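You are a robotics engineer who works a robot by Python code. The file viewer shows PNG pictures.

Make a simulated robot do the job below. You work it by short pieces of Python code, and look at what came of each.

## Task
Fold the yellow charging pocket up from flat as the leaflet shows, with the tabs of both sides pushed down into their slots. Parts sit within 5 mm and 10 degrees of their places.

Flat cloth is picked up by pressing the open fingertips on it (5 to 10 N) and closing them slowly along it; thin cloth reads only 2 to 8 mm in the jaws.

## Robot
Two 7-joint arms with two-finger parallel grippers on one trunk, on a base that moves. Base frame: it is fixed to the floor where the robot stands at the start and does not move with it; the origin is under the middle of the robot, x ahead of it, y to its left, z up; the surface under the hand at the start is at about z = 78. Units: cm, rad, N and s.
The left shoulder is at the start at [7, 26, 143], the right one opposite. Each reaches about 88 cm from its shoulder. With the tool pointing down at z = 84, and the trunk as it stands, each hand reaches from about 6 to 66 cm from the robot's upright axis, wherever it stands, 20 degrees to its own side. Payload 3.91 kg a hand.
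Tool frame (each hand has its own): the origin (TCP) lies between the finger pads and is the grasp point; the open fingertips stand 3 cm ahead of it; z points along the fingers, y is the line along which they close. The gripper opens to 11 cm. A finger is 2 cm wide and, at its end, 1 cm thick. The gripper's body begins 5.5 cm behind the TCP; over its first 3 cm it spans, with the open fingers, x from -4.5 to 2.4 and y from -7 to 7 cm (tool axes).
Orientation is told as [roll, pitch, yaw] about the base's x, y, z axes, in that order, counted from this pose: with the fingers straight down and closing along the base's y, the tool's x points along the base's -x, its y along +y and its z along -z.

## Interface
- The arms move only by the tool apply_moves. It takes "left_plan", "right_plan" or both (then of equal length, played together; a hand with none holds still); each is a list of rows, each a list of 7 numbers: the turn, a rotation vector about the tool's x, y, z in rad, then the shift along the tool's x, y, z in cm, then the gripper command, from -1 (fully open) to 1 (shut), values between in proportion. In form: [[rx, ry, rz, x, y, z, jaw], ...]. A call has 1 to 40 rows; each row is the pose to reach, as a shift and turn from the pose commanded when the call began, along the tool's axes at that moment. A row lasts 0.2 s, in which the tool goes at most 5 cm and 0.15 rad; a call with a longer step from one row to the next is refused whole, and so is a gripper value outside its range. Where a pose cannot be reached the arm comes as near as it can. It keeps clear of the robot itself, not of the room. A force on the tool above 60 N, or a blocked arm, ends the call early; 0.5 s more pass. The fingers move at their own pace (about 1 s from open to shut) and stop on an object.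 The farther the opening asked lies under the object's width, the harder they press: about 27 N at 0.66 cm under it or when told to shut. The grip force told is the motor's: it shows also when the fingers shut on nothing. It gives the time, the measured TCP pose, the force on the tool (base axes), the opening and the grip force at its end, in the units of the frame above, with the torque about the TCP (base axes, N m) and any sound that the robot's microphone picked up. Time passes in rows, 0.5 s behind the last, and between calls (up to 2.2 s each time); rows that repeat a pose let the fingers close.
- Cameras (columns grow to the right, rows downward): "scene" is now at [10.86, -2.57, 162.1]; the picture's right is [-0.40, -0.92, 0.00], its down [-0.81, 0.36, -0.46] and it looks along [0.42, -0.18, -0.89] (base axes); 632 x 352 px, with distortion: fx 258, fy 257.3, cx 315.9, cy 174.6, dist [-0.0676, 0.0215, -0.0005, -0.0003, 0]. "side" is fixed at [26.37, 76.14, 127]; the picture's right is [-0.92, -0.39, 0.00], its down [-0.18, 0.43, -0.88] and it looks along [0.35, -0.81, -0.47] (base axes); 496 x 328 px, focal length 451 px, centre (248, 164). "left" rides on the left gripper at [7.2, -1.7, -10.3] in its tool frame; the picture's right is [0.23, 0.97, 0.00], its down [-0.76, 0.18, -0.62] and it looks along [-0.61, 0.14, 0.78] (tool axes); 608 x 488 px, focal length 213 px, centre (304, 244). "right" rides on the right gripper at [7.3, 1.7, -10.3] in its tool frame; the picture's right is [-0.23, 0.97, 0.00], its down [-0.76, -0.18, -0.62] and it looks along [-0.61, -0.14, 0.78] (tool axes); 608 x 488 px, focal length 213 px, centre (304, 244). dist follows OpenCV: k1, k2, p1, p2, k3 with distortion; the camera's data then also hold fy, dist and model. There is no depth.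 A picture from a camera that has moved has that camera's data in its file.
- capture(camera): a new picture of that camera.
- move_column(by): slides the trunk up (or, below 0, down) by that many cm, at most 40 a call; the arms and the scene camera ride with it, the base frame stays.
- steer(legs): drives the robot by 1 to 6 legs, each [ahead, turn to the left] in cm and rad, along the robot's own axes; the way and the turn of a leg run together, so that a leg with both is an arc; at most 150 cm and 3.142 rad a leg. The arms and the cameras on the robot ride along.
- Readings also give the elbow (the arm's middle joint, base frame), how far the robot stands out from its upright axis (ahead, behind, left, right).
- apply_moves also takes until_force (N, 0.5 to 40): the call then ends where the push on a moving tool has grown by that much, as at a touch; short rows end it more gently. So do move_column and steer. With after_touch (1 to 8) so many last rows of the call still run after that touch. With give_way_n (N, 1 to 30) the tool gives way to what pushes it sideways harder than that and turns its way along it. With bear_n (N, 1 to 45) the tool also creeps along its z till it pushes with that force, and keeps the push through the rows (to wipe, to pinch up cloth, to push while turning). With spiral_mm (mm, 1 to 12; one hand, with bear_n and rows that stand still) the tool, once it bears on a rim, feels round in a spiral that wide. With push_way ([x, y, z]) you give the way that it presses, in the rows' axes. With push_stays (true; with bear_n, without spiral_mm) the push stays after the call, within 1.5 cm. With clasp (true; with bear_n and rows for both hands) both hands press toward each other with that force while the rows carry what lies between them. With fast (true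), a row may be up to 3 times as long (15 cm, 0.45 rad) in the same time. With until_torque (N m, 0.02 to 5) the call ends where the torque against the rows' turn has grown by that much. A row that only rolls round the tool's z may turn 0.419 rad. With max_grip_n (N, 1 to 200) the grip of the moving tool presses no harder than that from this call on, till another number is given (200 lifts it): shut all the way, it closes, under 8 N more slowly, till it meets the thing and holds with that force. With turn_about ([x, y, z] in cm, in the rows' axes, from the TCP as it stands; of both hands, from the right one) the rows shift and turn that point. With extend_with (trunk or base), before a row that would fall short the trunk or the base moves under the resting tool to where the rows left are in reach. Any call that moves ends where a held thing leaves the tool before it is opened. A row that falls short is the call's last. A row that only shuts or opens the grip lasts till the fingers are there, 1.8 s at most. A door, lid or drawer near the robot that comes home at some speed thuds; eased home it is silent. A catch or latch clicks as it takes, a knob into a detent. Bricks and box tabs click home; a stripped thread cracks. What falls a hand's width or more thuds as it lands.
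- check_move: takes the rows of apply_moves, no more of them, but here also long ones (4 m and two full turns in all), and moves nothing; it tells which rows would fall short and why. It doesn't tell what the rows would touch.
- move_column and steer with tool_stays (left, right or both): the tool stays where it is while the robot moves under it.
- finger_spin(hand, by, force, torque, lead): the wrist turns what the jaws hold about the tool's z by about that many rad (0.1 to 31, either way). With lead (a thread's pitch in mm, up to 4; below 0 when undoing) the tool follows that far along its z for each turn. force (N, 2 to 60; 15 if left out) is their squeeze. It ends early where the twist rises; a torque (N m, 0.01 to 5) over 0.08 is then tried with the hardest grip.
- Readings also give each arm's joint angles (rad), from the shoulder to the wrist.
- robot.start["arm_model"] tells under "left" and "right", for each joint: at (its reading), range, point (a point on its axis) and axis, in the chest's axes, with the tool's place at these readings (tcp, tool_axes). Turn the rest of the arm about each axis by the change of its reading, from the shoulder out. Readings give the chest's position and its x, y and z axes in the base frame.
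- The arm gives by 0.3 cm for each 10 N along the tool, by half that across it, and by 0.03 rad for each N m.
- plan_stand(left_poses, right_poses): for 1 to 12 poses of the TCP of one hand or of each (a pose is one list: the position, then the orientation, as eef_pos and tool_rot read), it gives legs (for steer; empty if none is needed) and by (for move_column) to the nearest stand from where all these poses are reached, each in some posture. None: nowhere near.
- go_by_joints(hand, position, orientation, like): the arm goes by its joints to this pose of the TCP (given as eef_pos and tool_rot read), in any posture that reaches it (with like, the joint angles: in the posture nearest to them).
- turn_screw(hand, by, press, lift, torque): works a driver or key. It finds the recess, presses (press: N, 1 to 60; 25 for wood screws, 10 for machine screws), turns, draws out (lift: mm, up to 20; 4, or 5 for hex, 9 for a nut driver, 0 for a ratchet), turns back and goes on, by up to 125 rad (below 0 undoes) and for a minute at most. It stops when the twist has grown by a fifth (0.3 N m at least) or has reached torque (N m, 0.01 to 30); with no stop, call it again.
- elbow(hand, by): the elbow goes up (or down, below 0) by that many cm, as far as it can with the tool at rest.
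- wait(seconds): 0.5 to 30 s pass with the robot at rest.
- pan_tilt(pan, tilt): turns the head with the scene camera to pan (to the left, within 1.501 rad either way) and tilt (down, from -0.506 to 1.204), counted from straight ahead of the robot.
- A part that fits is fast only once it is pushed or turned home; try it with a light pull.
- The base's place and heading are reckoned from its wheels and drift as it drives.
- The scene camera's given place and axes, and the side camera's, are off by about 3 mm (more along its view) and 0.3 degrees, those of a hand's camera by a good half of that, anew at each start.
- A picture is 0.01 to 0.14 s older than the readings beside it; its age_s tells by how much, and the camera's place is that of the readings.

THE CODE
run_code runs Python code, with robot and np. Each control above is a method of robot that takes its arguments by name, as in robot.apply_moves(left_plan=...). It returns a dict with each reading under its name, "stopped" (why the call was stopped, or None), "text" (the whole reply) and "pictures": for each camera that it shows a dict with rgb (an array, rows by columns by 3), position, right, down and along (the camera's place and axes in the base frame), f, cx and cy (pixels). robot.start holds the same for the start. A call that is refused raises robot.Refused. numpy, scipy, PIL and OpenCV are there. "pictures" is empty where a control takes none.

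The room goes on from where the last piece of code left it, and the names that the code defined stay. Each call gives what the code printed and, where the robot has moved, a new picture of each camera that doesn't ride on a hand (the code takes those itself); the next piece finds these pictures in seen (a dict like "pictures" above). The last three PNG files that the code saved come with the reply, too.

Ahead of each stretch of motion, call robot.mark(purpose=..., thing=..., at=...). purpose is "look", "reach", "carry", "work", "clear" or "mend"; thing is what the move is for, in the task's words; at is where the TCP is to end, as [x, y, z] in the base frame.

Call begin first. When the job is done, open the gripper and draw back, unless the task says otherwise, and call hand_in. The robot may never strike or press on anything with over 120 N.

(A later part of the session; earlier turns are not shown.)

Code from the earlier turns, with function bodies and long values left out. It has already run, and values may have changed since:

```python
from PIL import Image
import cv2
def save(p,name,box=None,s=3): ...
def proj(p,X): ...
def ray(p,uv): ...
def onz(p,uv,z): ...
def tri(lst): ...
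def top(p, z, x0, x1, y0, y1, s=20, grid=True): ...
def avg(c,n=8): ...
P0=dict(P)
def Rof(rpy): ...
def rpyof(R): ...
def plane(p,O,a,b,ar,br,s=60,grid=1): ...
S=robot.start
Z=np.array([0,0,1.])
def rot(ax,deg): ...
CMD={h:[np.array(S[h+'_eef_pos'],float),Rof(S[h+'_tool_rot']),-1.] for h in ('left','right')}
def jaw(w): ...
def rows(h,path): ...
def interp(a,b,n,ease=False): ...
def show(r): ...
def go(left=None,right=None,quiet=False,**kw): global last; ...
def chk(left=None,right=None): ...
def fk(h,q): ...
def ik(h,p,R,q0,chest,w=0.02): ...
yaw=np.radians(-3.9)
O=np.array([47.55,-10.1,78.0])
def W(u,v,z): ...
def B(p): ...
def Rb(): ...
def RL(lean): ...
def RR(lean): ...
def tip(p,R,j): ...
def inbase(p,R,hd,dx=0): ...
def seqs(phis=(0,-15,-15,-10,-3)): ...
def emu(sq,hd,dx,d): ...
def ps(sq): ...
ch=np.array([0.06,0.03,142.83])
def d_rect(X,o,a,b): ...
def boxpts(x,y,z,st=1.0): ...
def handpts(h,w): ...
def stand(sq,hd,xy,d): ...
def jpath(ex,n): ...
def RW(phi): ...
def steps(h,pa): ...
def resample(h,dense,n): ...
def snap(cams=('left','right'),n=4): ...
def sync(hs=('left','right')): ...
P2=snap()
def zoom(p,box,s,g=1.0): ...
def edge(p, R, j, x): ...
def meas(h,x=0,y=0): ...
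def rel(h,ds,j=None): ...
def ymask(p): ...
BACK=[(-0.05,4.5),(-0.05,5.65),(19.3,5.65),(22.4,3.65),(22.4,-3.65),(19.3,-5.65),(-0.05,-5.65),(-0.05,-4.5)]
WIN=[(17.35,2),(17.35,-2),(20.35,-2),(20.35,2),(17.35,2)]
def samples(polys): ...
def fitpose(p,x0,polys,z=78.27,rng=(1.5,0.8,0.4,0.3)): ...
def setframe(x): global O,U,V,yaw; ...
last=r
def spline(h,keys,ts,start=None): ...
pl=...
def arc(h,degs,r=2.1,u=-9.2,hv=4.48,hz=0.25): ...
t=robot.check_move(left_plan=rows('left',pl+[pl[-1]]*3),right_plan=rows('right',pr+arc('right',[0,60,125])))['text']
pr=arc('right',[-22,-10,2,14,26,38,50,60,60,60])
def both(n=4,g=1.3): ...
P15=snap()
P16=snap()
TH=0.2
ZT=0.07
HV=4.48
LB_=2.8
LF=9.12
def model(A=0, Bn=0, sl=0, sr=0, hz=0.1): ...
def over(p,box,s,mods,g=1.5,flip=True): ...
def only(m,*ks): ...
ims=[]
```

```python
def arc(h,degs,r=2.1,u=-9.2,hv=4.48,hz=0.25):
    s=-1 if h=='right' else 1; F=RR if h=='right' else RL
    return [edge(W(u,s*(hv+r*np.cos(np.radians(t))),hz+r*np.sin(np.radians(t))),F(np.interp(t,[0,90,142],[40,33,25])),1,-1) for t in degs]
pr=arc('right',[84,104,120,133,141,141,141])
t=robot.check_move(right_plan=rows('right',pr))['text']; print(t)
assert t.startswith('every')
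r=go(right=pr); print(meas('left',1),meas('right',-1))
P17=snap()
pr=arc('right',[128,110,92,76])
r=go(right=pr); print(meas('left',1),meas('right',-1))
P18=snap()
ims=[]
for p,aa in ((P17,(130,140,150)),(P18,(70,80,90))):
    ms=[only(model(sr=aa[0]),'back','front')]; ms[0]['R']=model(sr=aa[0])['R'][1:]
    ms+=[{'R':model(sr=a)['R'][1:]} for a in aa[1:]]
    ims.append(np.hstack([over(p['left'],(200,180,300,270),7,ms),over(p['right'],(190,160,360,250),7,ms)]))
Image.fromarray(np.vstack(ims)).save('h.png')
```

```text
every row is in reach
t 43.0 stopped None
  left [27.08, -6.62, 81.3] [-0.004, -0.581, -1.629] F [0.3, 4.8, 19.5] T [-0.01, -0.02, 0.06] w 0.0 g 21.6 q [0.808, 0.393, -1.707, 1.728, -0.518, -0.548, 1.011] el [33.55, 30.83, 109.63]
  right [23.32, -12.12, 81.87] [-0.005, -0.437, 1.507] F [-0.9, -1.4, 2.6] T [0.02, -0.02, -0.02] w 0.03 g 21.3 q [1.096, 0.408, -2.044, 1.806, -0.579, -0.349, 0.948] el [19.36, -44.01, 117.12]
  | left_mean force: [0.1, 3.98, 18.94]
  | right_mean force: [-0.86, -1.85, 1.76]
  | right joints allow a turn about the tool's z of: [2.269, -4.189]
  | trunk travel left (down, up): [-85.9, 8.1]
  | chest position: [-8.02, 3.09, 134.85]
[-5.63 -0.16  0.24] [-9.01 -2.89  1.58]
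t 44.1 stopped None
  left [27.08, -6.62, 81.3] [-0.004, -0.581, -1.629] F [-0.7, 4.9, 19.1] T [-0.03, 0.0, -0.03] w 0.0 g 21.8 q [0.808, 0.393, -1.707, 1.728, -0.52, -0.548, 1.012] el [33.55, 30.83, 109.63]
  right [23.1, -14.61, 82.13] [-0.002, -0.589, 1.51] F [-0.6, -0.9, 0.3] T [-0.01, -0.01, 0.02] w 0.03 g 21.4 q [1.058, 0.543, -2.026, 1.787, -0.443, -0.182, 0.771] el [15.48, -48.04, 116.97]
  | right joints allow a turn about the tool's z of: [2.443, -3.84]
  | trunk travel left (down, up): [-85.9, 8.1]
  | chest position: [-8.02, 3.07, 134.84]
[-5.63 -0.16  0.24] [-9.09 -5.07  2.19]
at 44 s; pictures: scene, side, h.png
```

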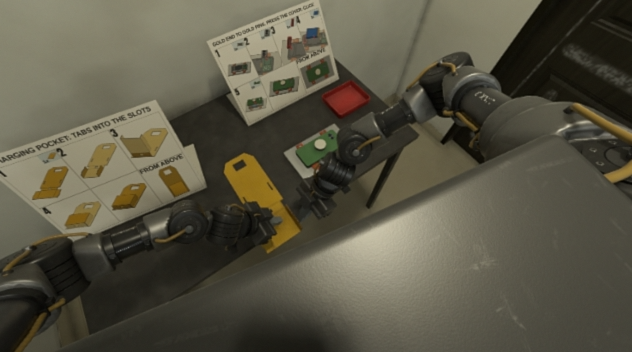

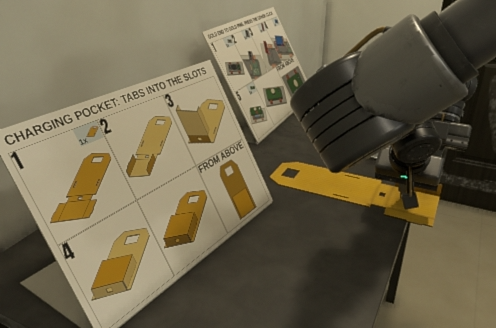

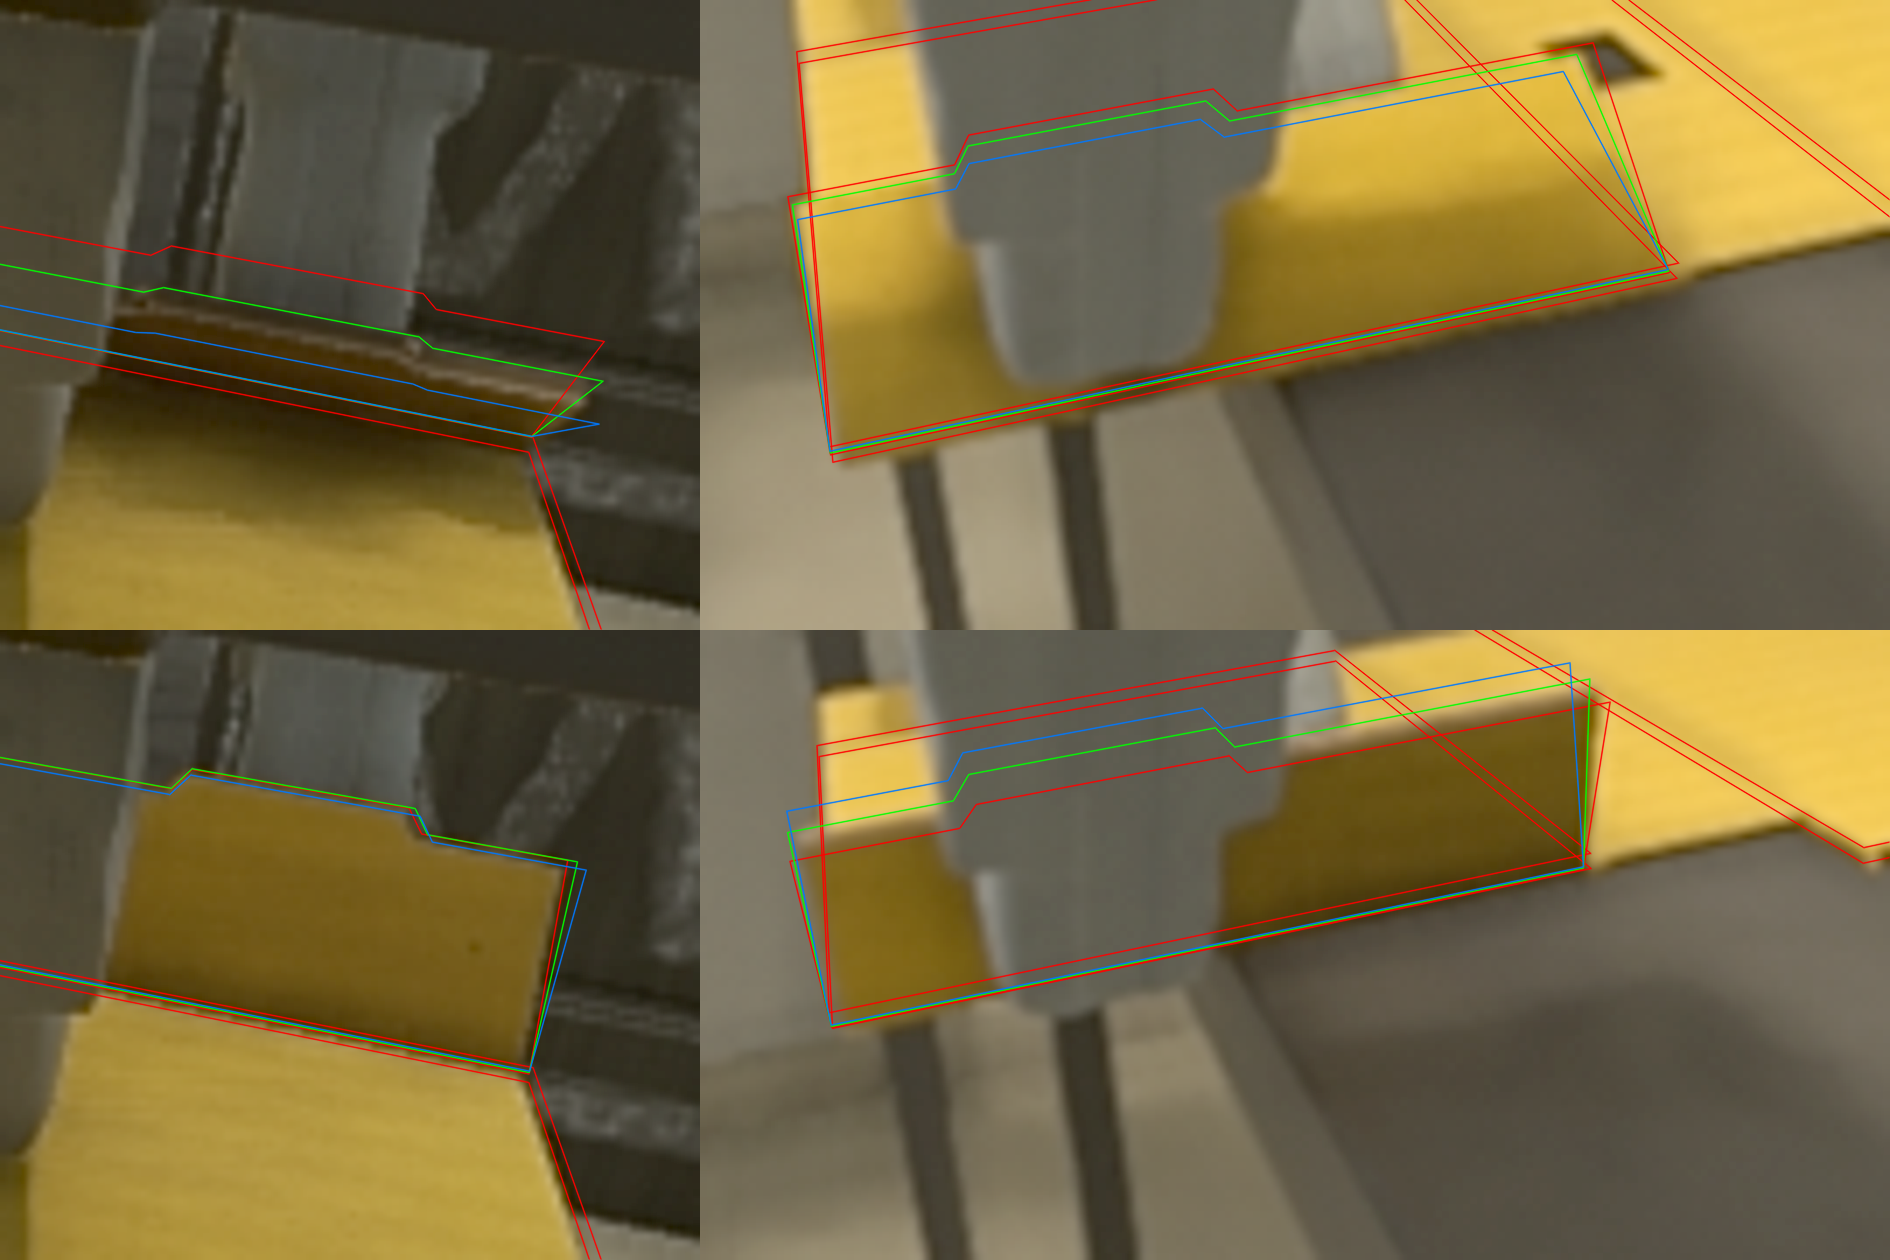

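```python
c=robot.capture(camera='right'); print(c['text'])
if 'right_wrist_force' in c:
    print(np.mean([robot.capture(camera='side')['right_wrist_force'] for i in range(40)],0))
else:
    r=robot.wait(seconds=1.0); show(r)
```

```text
taken
t 45.1 stopped None
  left [27.08, -6.62, 81.3] [-0.004, -0.581, -1.629] F [-1.2, 3.4, 19.9] T [-0.01, 0.04, -0.02] w 0.0 g 21.3 q [0.808, 0.393, -1.707, 1.728, -0.518, -0.548, 1.012] el [33.55, 30.83, 109.63]
  right [23.14, -14.59, 82.14] [-0.004, -0.589, 1.51] F [0.0, -0.5, -0.4] T [-0.04, 0.04, 0.0] w 0.03 g 21.0 q [1.058, 0.543, -2.026, 1.787, -0.443, -0.183, 0.771] el [15.48, -48.04, 116.97]
  | left_mean force: [0.05, 3.98, 19.1]
  | right_mean force: [-0.02, -0.59, -0.21]
  | trunk travel left (down, up): [-85.9, 8.1]
  | chest position: [-8.0, 3.1, 134.84]
at 45 s; pictures: scene, side
```

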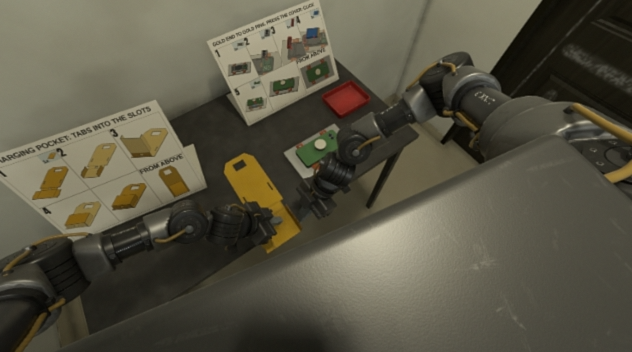

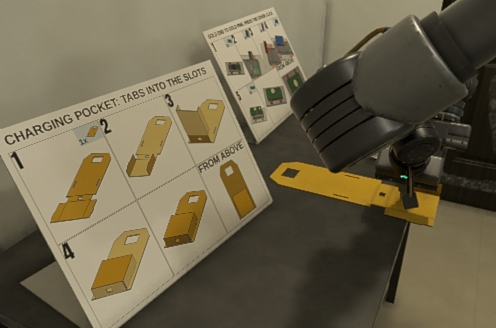

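```python
r=go(right=[edge(W(-9.2,v,z),RR(34),1,-1) for v,z in ((-5.5,2.35),(-6.0,2.5),(-6.3,2.8),(-6.3,2.8))]); print(meas('right',-1))
P19=snap()
p=P19;aa=(50,60,70)
ms=[only(model(sr=aa[0]),'back','front')]; ms[0]['R']=model(sr=aa[0])['R'][1:]
ms+=[{'R':model(sr=a)['R'][1:]} for a in aa[1:]]
Image.fromarray(np.hstack([over(p['left'],(200,180,300,270),7,ms),over(p['right'],(190,160,360,250),7,ms)])).save('h.png')
```

```text
t 46.3 stopped None
  left [27.08, -6.62, 81.3] [-0.004, -0.584, -1.63] F [-0.3, 4.6, 20.6] T [-0.06, 0.02, 0.04] w 0.0 g 20.7 q [0.806, 0.393, -1.707, 1.726, -0.518, -0.548, 1.011] el [33.55, 30.83, 109.63]
  right [22.98, -15.96, 82.75] [-0.004, -0.589, 1.51] F [-0.9, -0.2, 0.1] T [-0.01, 0.02, 0.04] w 0.03 g 21.6 q [1.084, 0.574, -2.049, 1.808, -0.433, -0.164, 0.766] el [15.17, -49.14, 117.88]
  | right joints allow a turn about the tool's z of: [2.443, -3.84]
  | trunk travel left (down, up): [-85.9, 8.1]
  | chest position: [-8.0, 3.11, 134.88]
[-9.12 -6.42  2.81]
at 46 s; pictures: scene, side, h.png
```

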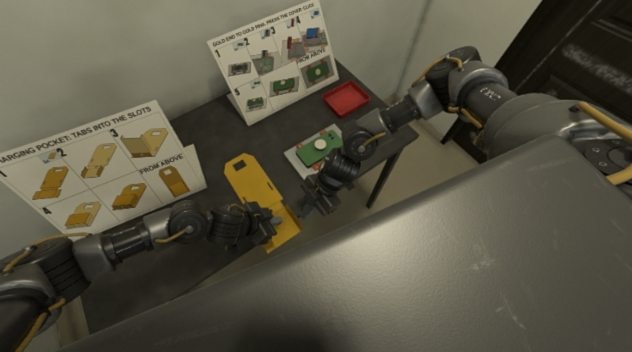

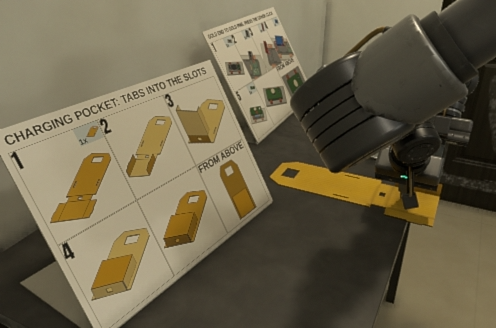

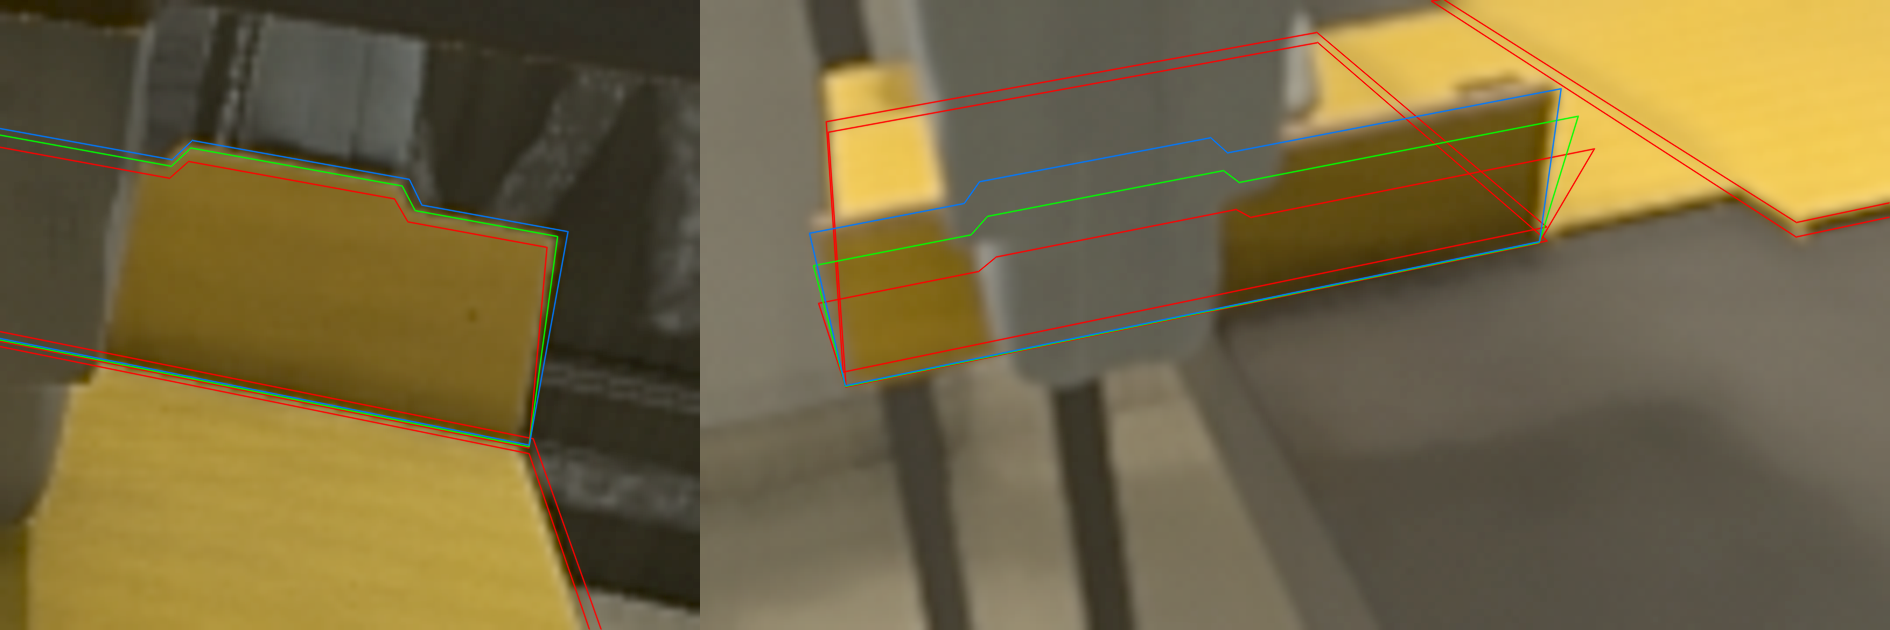

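```python
CMD['left'][0]=np.array(last['left_eef_pos'])-0.55*Z   # commanded pose lies lower by the give under 20 N
pl=spline('left',[edge(W(-5.7,0.3,1.0),RL(33),1,1),edge(W(-8.8,7.2,2.5),RL(39),1,-1),edge(W(-9.2,8.4,0.7),RL(40),1,-1),edge(W(-9.2,6.75,-1.3),RL(40),1,-1)],[2,7,9,12])
pr=spline('right',[edge(W(-8.0,-7.2,3.5),RR(33),1,1),edge(W(-6.2,-4.0,3.8),RR(33),1,1),edge(W(-5.8,-0.5,1.8),RR(33),1,1),edge(W(-5.8,0.0,0.6),RR(33),1,1)],[3,6,9,12])
print(steps('left',pl),steps('right',pr))
t=robot.check_move(left_plan=rows('left',pl+arc('left',[0,60,100,141])),right_plan=rows('right',pr+[pr[-1]]*4))['text'];print(t)
if t.startswith('every'):
    robot.mark(purpose='reach',thing='left side flap, from below; front panel held down',at=[float(x) for x in pl[-1][0]])
    r=go(pl,pr); print(meas('left',-1),meas('right',1))
    r=go(right=[CMD['right']]*5,bear_n=20,push_way=[float(x) for x in CMD['right'][1].T@(-Z)],push_stays=True); print(meas('left',-1),meas('right',1))
    P20=both()
    print(fitpose(P20['right'],[O[0],O[1],yaw],[BACK,WIN]))
```

```text
(np.float64(2.436146505392828), 0.02094395102393206) (np.float64(1.6219673515025992), 0.005817764173314501)
every row is in reach
t 49.7 stopped None
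  left [24.11, 2.47, 78.29] [-0.002, -0.692, -1.63] F [-0.4, -0.4, 0.1] T [0.01, 0.0, 0.01] w 0.0 g 21.1 q [0.634, 0.639, -1.744, 1.805, -0.209, -0.417, 0.688] el [28.82, 40.98, 108.68]
  right [26.86, -8.28, 81.62] [0.0, -0.575, 1.507] F [0.2, -0.3, 0.8] T [0.01, 0.0, -0.02] w 0.03 g 21.1 q [1.063, 0.347, -2.005, 1.66, -0.483, -0.195, 0.881] el [19.52, -41.83, 115.96]
  | left joints allow a turn about the tool's z of: [4.014, -2.618]
  | right joints allow a turn about the tool's z of: [2.443, -4.189]
  | trunk travel left (down, up): [-85.9, 8.1]
  | chest position: [-7.9, 3.12, 134.99]
[-9.14  6.86 -1.38] [-5.73 -0.23  0.56]
t 50.9 stopped None
  left [23.91, 2.38, 78.2] [-0.005, -0.7, -1.629] F [0.1, -0.1, 0.0] T [-0.03, 0.0, 0.0] w 0.0 g 21.2 q [0.63, 0.641, -1.744, 1.803, -0.204, -0.407, 0.686] el [28.57, 41.0, 108.62]
  right [26.93, -8.33, 81.27] [-0.006, -0.584, 1.51] F [-0.4, -1.9, 20.7] T [0.13, 0.01, 0.04] w 0.03 g 21.3 q [1.052, 0.347, -2.004, 1.642, -0.471, -0.18, 0.86] el [19.41, -42.14, 115.7]
  | left_mean force: [-0.06, 0.24, -0.1]
  | right_mean force: [-0.42, -1.55, 15.44]
  | right joints allow a turn about the tool's z of: [2.443, -4.014]
  | trunk travel left (down, up): [-85.9, 8.1]
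  | chest position: [-8.1, 3.07, 134.86]
[-9.34  6.74 -1.45] [-5.64 -0.24  0.22]
fit [32.77 -7.37] -4.01 143 0.019
[32.76655713 -7.36921671 -0.06994599]
at 51 s; pictures: scene, side, h.png
```

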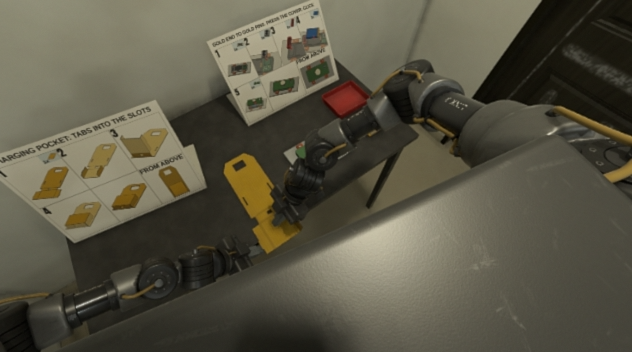

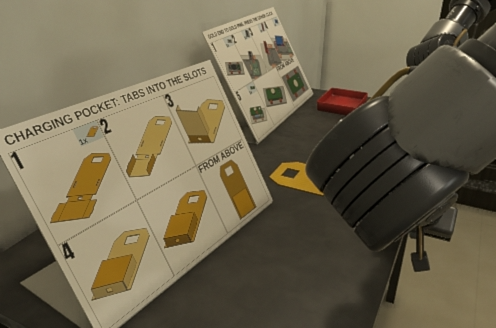

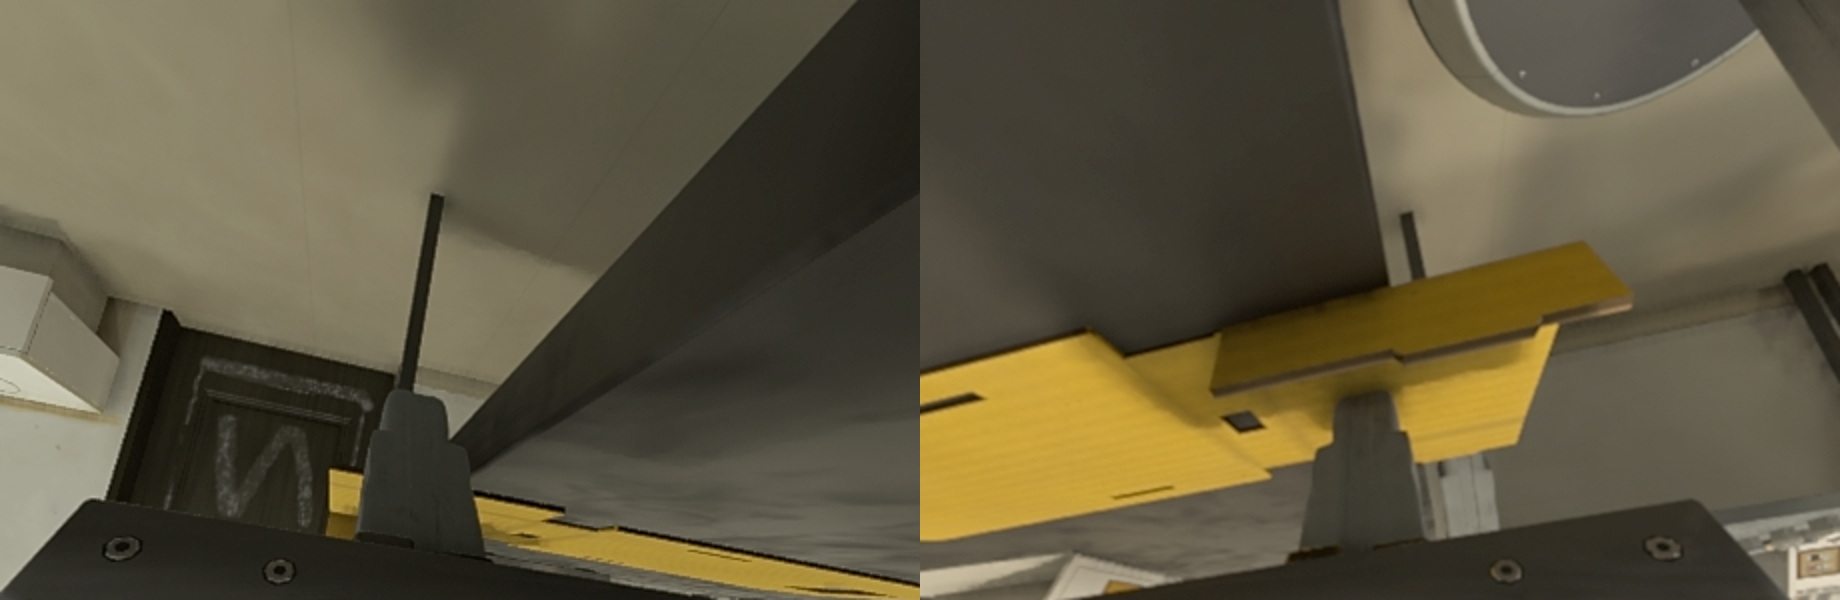

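```python
pl=arc('left',[-22,-8,8,25,42,60,78,96,113,128,138,142,142,142,128,108,88])+[edge(W(-9.3,v,z),RL(33),1,-1) for v,z in ((5.4,2.35),(6.1,2.6),(6.6,3.0))]
robot.mark(purpose='work',thing='left side flap',at=[float(x) for x in pl[12][0]])
r=go(left=pl); print(meas('left',-1),meas('right',1))
P21=both(8)
ms=[only(model(sl=60,sr=70),'back','front','R')]; ms[0]['L']=model(sl=60)['L'][1:]
ms+=[{'L':model(sl=a)['L'][1:]} for a in (70,80)]
Image.fromarray(np.vstack([over(P21['left'],(200,150,470,270),7,ms),over(P21['right'],(200,110,470,270),7,ms)])).save('o.png')
```

```text
t 55.4 stopped None
  left [23.84, 2.09, 82.75] [0.0, -0.578, -1.637] F [0.3, 0.7, 0.3] T [0.01, 0.01, 0.05] w 0.0 g 20.9 q [0.745, 0.623, -1.731, 1.979, -0.445, -0.625, 0.92] el [31.7, 39.61, 110.62]
  right [26.94, -8.32, 81.27] [-0.006, -0.584, 1.51] F [-1.5, -1.7, 19.3] T [0.06, 0.03, -0.01] w 0.03 g 21.5 q [1.054, 0.349, -2.002, 1.648, -0.473, -0.182, 0.864] el [19.67, -42.06, 115.77]
  | left joints allow a turn about the tool's z of: [4.189, -2.269]
  | trunk travel left (down, up): [-85.9, 8.1]
  | chest position: [-8.02, 3.21, 134.8]
[-9.4   6.67  2.78] [-5.63 -0.23  0.22]
at 55 s; pictures: scene, side, h.png, o.png
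```

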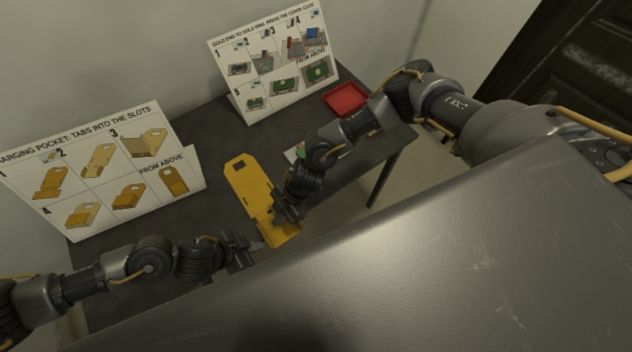

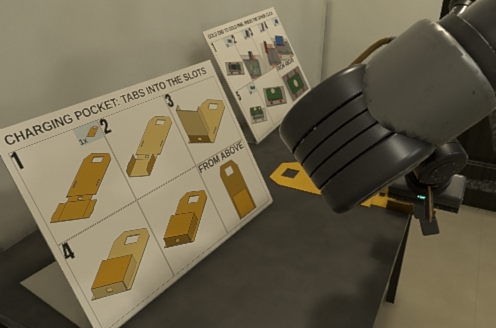

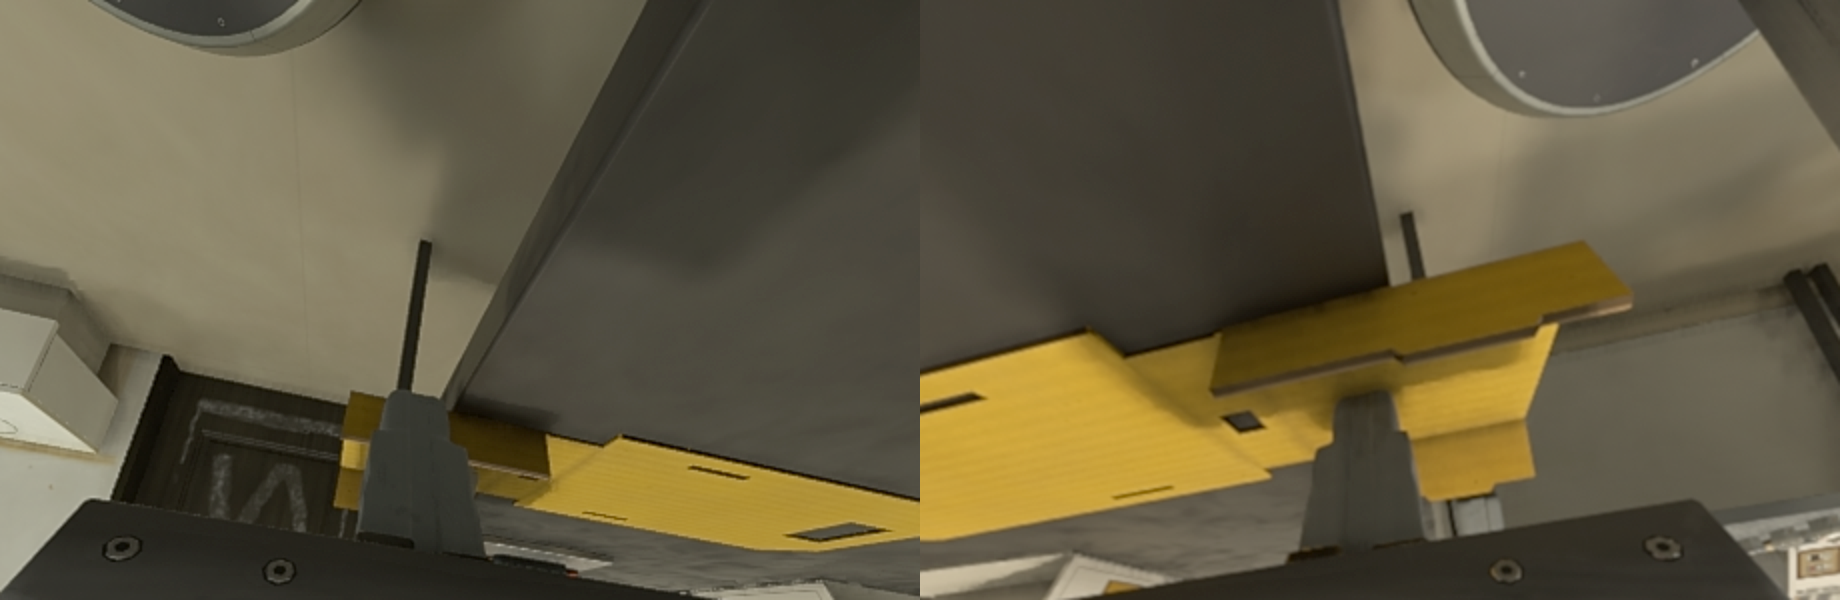

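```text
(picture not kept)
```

```python
from scipy.spatial import cKDTree
Rl=Rof(S['left_tool_rot']);Tl=np.array(S['left_eef_pos'])
for uv in [(96,302),(503,355),(143,250),(467,301)]:
    d=Rl.T@ray(P0['left'],uv);o=Rl.T@(P0['left']['position']-Tl); print(uv,np.round(o+d*(2.4-o[0])/d[0],2))
im=zoom(P0['side'],(140,0,260,125),8,1.6).copy()
for q in proj(P0['side'],handpts('left',11)@Rl.T+Tl): cv2.circle(im,tuple(int(v) for v in (q-[140,0])*8),1,(255,0,0),-1)
Image.fromarray(im).save('s.png')
print('phone corner',tri([(P0['right'],(309,88)),(P0['side'],(347.5,140))]),tri([(P0['right'],(309,88)),(P2['right'],(254,112))]))
xs=[fitpose(P21[c],[O[0],O[1],yaw],[BACK,WIN],z=78.2) for c in ('left','right')]
setframe(np.mean(xs,0))
def piv(A,Bn):
    a,b=np.radians(A),np.radians(A+Bn)
    return np.array([-LB_*np.cos(a)-LF*np.cos(b),0,0.15+LB_*np.sin(a)+LF*np.sin(b)])
def grip(pb,phi,j,d=1.6,x=0.0):
    R=RW(phi); return [W(*pb)-(3-d)*R[:,2]-x*R[:,0],R,j]
def hold(u,v,z,lean,yw): return edge(W(u,v,z),rot(Z,yw)@RR(lean),1,1)
hl=handpts('left',9.2);hr=handpts('right',0)
for u,v,lean,yw in [(16.2,-4.0,38,0),(16.2,-4.0,42,10),(16.2,-4.0,42,20),(16.2,-4.2,45,10),(16.2,-4.2,45,18),(16.2,-4,40,30)]:
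    H=hold(u,v,0.25,lean,yw); X=hr@H[1].T+H[0]; T_=cKDTree(X)
    cl=[]
    for phi in (-10,-5,0,5):
        G=grip(piv(90,90),phi,0); cl.append(round(T_.query(hl@G[1].T+G[0])[0].min(),1))
    cam=H[0]+H[1]@np.array([7.3,1.7,-10.3])
    print(u,v,lean,yw,np.array(cl),'cam',np.round(cam,1),'low',round(X[hr[:,2]<-5,2].min(),1),robot.check_move(right_plan=rows('right',[hold(u,v,4,lean,yw),H]))['text'][:110])
```

```text
(96, 302) [ 2.4  -5.33 -7.58]
(503, 355) [ 2.4   5.24 -7.61]
(143, 250) [ 2.4  -5.34 -5.81]
(467, 301) [ 2.4   5.33 -5.72]
phone corner (array([ 42.98344249, -25.93239351,  80.69669124]), [array([0.6, 1.9]), array([1. , 0.1])]) (array([ 42.74441016, -25.94503854,  80.70748236]), [array([ 0.1, -0.1]), array([-0.2, -0.3])])
fit [32.67 -7.57] -3.6 200 0.011
fit [32.88 -7.3 ] -3.96 144 0.008
16.2 -4.0 38 0 [0.2 0.3 0.2 0.1] cam [ 46.1 -25.5  84.9] low 82.4 every row is in reach
16.2 -4.0 42 10 [0.4 0.3 0.2 0.5] cam [ 48.5 -26.2  83.9] low 81.4 right hand would fall short: row 2 (row 2: the arm is stretched; short by 3.3 cm and 0.0 rad; the last pose is
16.2 -4.0 42 20 [0.9 0.6 0.7 0.4] cam [ 50.8 -26.   83.9] low 81.4 right hand would fall short: row 1, 2 (row 1: the arm is stretched; short by 2.0 cm and 0.035 rad; the last po
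16.2 -4.2 45 10 [0.5 0.4 0.4 0.6] cam [ 48.5 -26.7  83.2] low 80.6 right hand would fall short: row 1, 2 (row 1: the arm is stretched; short by 0.5 cm and 0.0 rad; the last pose
16.2 -4.2 45 18 [1.4 1.1 1.  0.9] cam [ 50.4 -26.5  83.2] low 80.6 right hand would fall short: row 1, 2 (row 1: the arm is stretched; short by 2.1 cm and 0.035 rad; the last po
16.2 -4 40 30 [1.7 1.3 1.2 0.7] cam [ 53.1 -25.2  84.4] low 81.9 right hand would fall short: row 1, 2 (row 1: joint 3 at its end (1 is at the shoulder); short by 3.5 cm and 0
at 55 s; pictures: scene, side, s.png
```

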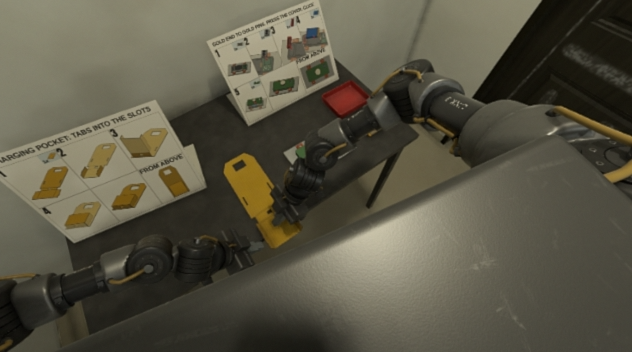

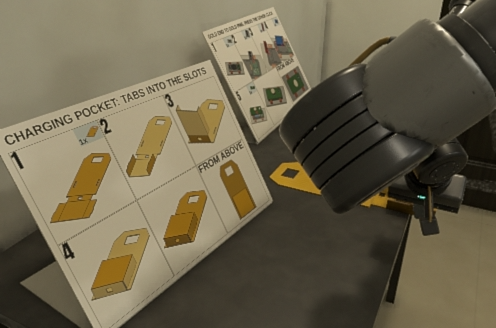

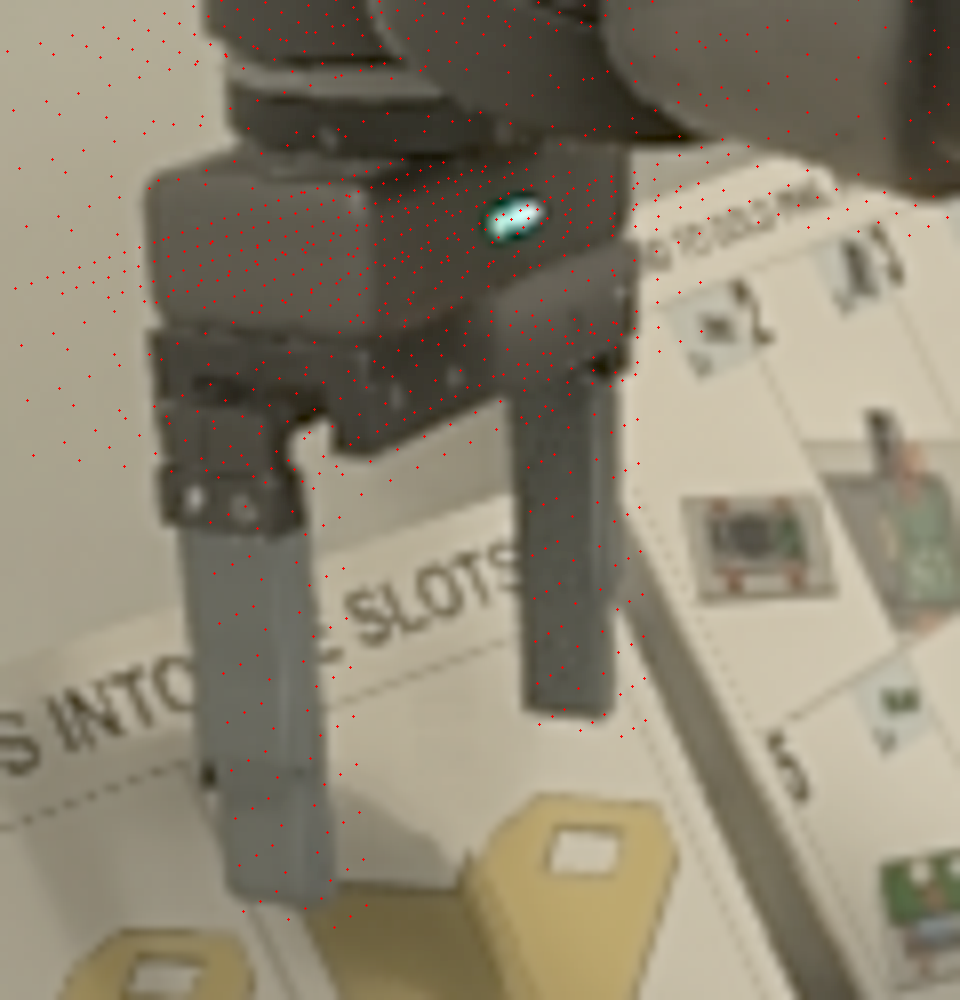

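```python
def handpts(h,w):
    cy=-1.7 if h=='left' else 1.7
    a=np.linspace(0,2*np.pi,24,endpoint=False)
    cyl=np.array([[4.2*np.cos(t),4.2*np.sin(t),z] for t in a for z in np.arange(-24,-12,1.)])
    return np.vstack([boxpts((-1,1),(w/2,w/2+1.4),(-7.5,3),.5),boxpts((-1,1),(-w/2-1.4,-w/2),(-7.5,3),.5),boxpts((-2.5,2.5),(-5.4,5.4),(-12,-5.5),.5),boxpts((-4.5,-2.5),(-2.2,2.2),(-12,-5.5),.5),boxpts((6,10),(cy-1.6,cy+1.6),(-13.3,-9.3),.5),cyl])
hl=handpts('left',9.2);hr=handpts('right',0)
states=[(0,0,-40),(20,8,-34),(45,18,-26),(70,22,-18),(90,24,-12),(90,55,-5),(90,90,0)]
for u,v,lean,yw in [(13,-4.0,36,0),(14,-4.0,36,0),(15,-4.0,36,0),(15,-4.0,40,0),(14,-4.2,40,0),(15,-4,38,6)]:
    H=hold(u,v,0.25,lean,yw); X=hr@H[1].T+H[0]; T_=cKDTree(X)
    cl=[]
    for phi in (-10,-5,0,5):
        G=grip(piv(90,90),phi,0); cl.append(round(T_.query(hl@G[1].T+G[0])[0].min(),1))
    cam=H[0]+H[1]@np.array([7.3,1.7,-10.3])
    Ls=[grip(piv(0,0)+[-3,0,2.5],-40,-1)]+[grip(piv(a,b),ph,jaw(9.2)) for a,b,ph in states]
    Rs=[hold(0,-2,5,lean,yw)]+[H]*len(states)
    m=(X[:,0]<43.5)&(X[:,1]<-25.5)
    print(u,v,lean,yw,np.array(cl),'cam',np.round(cam,1),'over phone',round(X[m,2].min(),1),robot.check_move(left_plan=rows('left',Ls),right_plan=rows('right',Rs))['text'][:200])
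```

```text
13 -4.0 36 0 [0.2 0.1 0.2 0.1] cam [ 42.9 -25.1  85.3] over phone 82.9 left hand would fall short: row 1, 2, 3, 4 (row 1: the arm would meet the robot's body; short by 3.3 cm and 0.593 rad; another posture of the arm reaches the last pose; with extend_with the robot look
14 -4.0 36 0 [0.2 0.2 0.2 0.1] cam [ 43.9 -25.1  85.3] over phone 82.9 left hand would fall short: row 1, 2, 3, 4 (row 1: the arm would meet the robot's body; short by 3.3 cm and 0.593 rad; another posture of the arm reaches the last pose; with extend_with the robot look
15 -4.0 36 0 [0.6 0.3 0.2 0.2] cam [ 44.9 -25.2  85.3] over phone 82.9 left hand would fall short: row 1, 2, 3, 4 (row 1: the arm would meet the robot's body; short by 3.3 cm and 0.593 rad; another posture of the arm reaches the last pose; with extend_with the robot look
15 -4.0 40 0 [0.9 0.8 0.8 0.5] cam [ 44.9 -25.6  84.4] over phone 81.9 left hand would fall short: row 1, 2, 3, 4 (row 1: the arm would meet the robot's body; short by 3.3 cm and 0.593 rad; another posture of the arm reaches the last pose; with extend_with the robot look
14 -4.2 40 0 [1.  0.8 0.2 0.2] cam [ 43.9 -25.8  84.4] over phone 81.9 left hand would fall short: row 1, 2, 3, 4 (row 1: the arm would meet the robot's body; short by 3.3 cm and 0.593 rad; another posture of the arm reaches the last pose; with extend_with the robot look
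Traceback (most recent call last):
  File "code42", line 18, in <module>
    print(u,v,lean,yw,np.array(cl),'cam',np.round(cam,1),'over phone',round(X[m,2].min(),1),robot.check_move(left_plan=rows('left',Ls),right_plan=rows('right',Rs))['text'][:200])
                                                                            ~~~~~~~~~~^^
ValueError: zero-size array to reduction operation minimum which has no identity
at 55 s; pictures: scene, side
```

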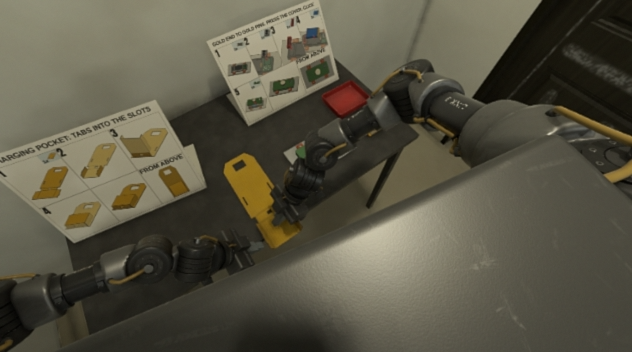

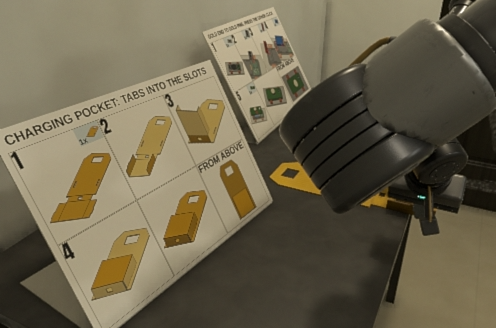

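```python
H=hold(15.5,-4.1,0.25,39,2)
for ph0 in (-35,-30,-25,-20,-10):
    states=[(0,0,ph0),(20,8,ph0*.85),(45,18,ph0*.65),(70,22,ph0*.5),(90,24,ph0*.4),(90,55,-5),(90,90,-4)]
    Ls=[grip(piv(0,0)+[-2,0,3],ph0,-1)]+[grip(piv(a,b),ph,jaw(9.2)) for a,b,ph in states]
    Rs=[hold(5,-2,5,36,0)]+[H]*len(states)
    print(ph0,robot.check_move(left_plan=rows('left',Ls),right_plan=rows('right',Rs))['text'])
# does the check see the other hand?
Rs=[hold(5,-2,5,36,0)]+[hold(10,0,0.3,10,0)]*len(states)
print(robot.check_move(left_plan=rows('left',Ls),right_plan=rows('right',Rs))['text'])
for u,v,lean,yw in [(15.5,-4.1,39,2),(16,-4.3,40,0),(16,-4.3,40,5),(16.5,-4.3,40,0),(15.5,-4.3,41,6)]:
    H=hold(u,v,0.25,lean,yw); X=hr@H[1].T+H[0]; T_=cKDTree(X); cl=[]
    for phi in (-15,-10,-5,0):
        G=grip(piv(90,90),phi,0,x=0.25); dd,ii=T_.query(hl@G[1].T+G[0]); k=dd.argmin(); cl.append(round(dd[k],1))
    pp,R2=stand([H],-15.1,(-8.0,3.1),8)[0][:2]
    q,e,m=ik('right',pp,R2,np.array([1.1,.3,-1.9,.7,-.6,.4,.5]),ch)
    print(u,v,lean,yw,np.array(cl),hl[k],hr[ii[k]],np.round(q,2),robot.check_move(right_plan=rows('right',[hold(5,-2,3,36,0),H]))['text'][:90])
sc=avg('scene'); Image.fromarray(zoom(sc,(200,140,350,280),7,2)).save('s.png')
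```

```text
-35 left hand would fall short: row 1, 2, 3, 4 (row 1: the arm would meet the robot's body; short by 2.4 cm and 0.436 rad; another posture of the arm reaches the last pose; with extend_with the robot looks for a place from which the rows are in reach)
-30 left hand would fall short: row 1, 2, 3 (row 1: the arm would meet the robot's body; short by 1.7 cm and 0.297 rad; another posture of the arm reaches the last pose; with extend_with the robot looks for a place from which the rows are in reach)
-25 left hand would fall short: row 1, 2 (row 1: the arm would meet the robot's body; short by 0.9 cm and 0.157 rad; another posture of the arm reaches the last pose; with extend_with the robot looks for a place from which the rows are in reach)
-20 every row is in reach
-10 every row is in reach
left hand would fall short: row 6, 7, 8 (row 6: the arm would meet the other arm; short by 4.7 cm and 0.017 rad; another posture of the arm reaches the last pose; with extend_with the robot looks for a place from which the rows are in reach)
15.5 -4.1 39 2 [2.  1.6 1.3 1. ] [ 1.   6.  -4.5] [-2.5  5.4 -5.5] [ 1.09 -0.06 -2.12  0.42 -0.5   0.81  0.67] every row is in reach
16 -4.3 40 0 [2.3 2.1 1.7 1.3] [ 1.   6.  -4.5] [-2.5  5.4 -5.5] [ 1.09 -0.06 -2.12  0.41 -0.46  0.81  0.71] every row is in reach
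16 -4.3 40 5 [2.8 2.5 2.2 1.8] [ 1.   6.  -4.5] [-2.5  5.4 -5.5] [ 1.06 -0.11 -2.39  0.28 -0.17  1.    0.95] right hand would fall short: row 2 (row 2: the arm is stretched; short by 0.4 cm and 0.0 r
16.5 -4.3 40 0 [2.6 2.2 2.  1.6] [ 1.   6.  -4.5] [-2.5  5.4 -5.5] [ 1.08 -0.08 -2.21  0.36 -0.36  0.87  0.81] every row is in reach
15.5 -4.3 41 6 [2.7 2.4 2.1 1.9] [ 1.   6.  -4.5] [-2.5  5.4 -5.5] [ 1.06 -0.1  -2.36  0.29 -0.19  1.01  0.9 ] right hand would fall short: row 2 (row 2: the arm is stretched; short by 0.4 cm and 0.0 r
at 55 s; pictures: scene, side, s.png
```

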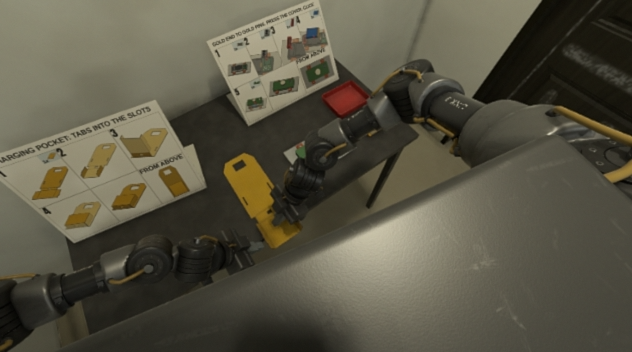

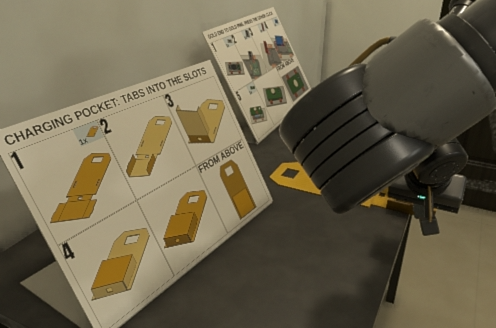

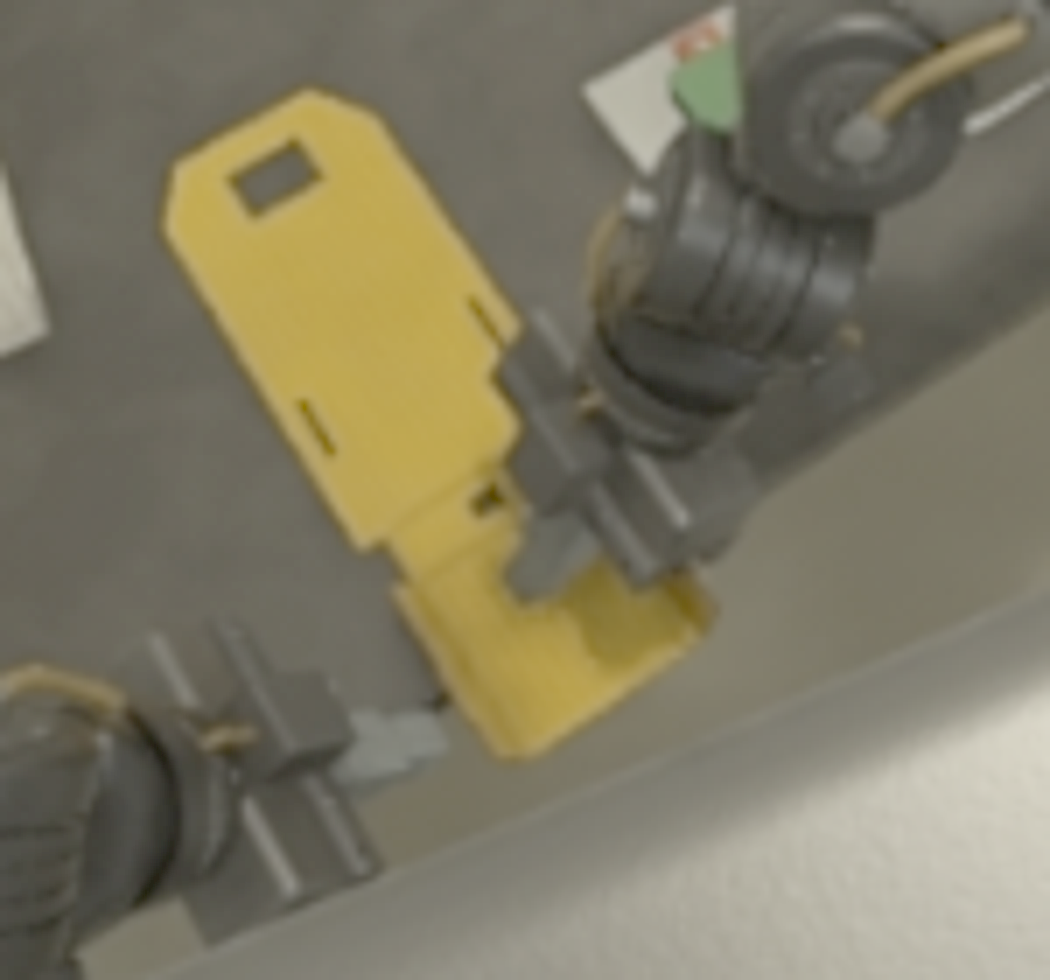

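```python
def up(sq,d): return [[p+d*Z,R,j] for p,R,j in sq]
H=hold(16,-4.2,-0.5,40,0)
for d in (0,4,8,12):
  for ph0 in (-32,-26,-20):
    states=[(0,0,ph0),(20,8,ph0*.85),(45,18,ph0*.65),(70,22,ph0*.5),(90,24,ph0*.4),(90,55,-5),(90,90,-4)]
    Ls=[grip(piv(0,0)+[-2.5,3,4],0,-1),grip(piv(0,0)+[-2,0,0],ph0,-1)]+[grip(piv(a,b),ph,jaw(9.2)) for a,b,ph in states]
    Rs=[hold(5,-2,5,36,0)]+[H]*(len(states)+1)
    print(d,ph0,robot.check_move(left_plan=rows('left',up(Ls,d)),right_plan=rows('right',up(Rs,d)))['text'].replace('with extend_with the robot looks for a place from which the rows are in reach',''))
```

```text
0 -32 left hand would fall short: row 2, 3, 4 (row 2: the arm would meet the robot's body; short by 1.8 cm and 0.209 rad; another posture of the arm reaches the last pose; )
0 -26 left hand would fall short: row 2, 3, 4 (row 2: the arm would meet the robot's body; short by 1.0 cm and 0.087 rad; another posture of the arm reaches the last pose; )
0 -20 every row is in reach
4 -32 left hand would fall short: row 2, 3, 4, 5 (row 2: joint 2, 5 at its end (1 is at the shoulder); short by 2.2 cm and 0.244 rad; another posture of the arm reaches the last pose; )
4 -26 left hand would fall short: row 2, 3, 4 (row 2: joint 2, 5 at its end (1 is at the shoulder); short by 1.5 cm and 0.14 rad; another posture of the arm reaches the last pose; )
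4 -20 left hand would fall short: row 2 (row 2: the arm would meet the robot's body; short by 0.5 cm and 0.035 rad; another posture of the arm reaches the last pose; )
8 -32 left hand would fall short: row 2, 3, 4, 5 (row 2: joint 2, 5 at its end (1 is at the shoulder); short by 2.5 cm and 0.297 rad; another posture of the arm reaches the last pose; )
8 -26 left hand would fall short: row 2, 3, 4 (row 2: joint 2, 5 at its end (1 is at the shoulder); short by 1.8 cm and 0.175 rad; another posture of the arm reaches the last pose; )
8 -20 left hand would fall short: row 2 (row 2: joint 2, 5 at its end (1 is at the shoulder); short by 0.7 cm and 0.052 rad; another posture of the arm reaches the last pose; )
12 -32 left hand would fall short: row 2, 3, 4, 5 (row 2: joint 2, 5 at its end (1 is at the shoulder); short by 2.8 cm and 0.314 rad; another posture of the arm reaches the last pose; )
12 -26 left hand would fall short: row 2, 3, 4 (row 2: joint 2, 5 at its end (1 is at the shoulder); short by 2.2 cm and 0.209 rad; another posture of the arm reaches the last pose; )
12 -20 left hand would fall short: row 2, 3 (row 2: joint 2, 5 at its end (1 is at the shoulder); short by 1.2 cm and 0.087 rad; another posture of the arm reaches the last pose; )
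at 55 s; pictures: scene, side
```

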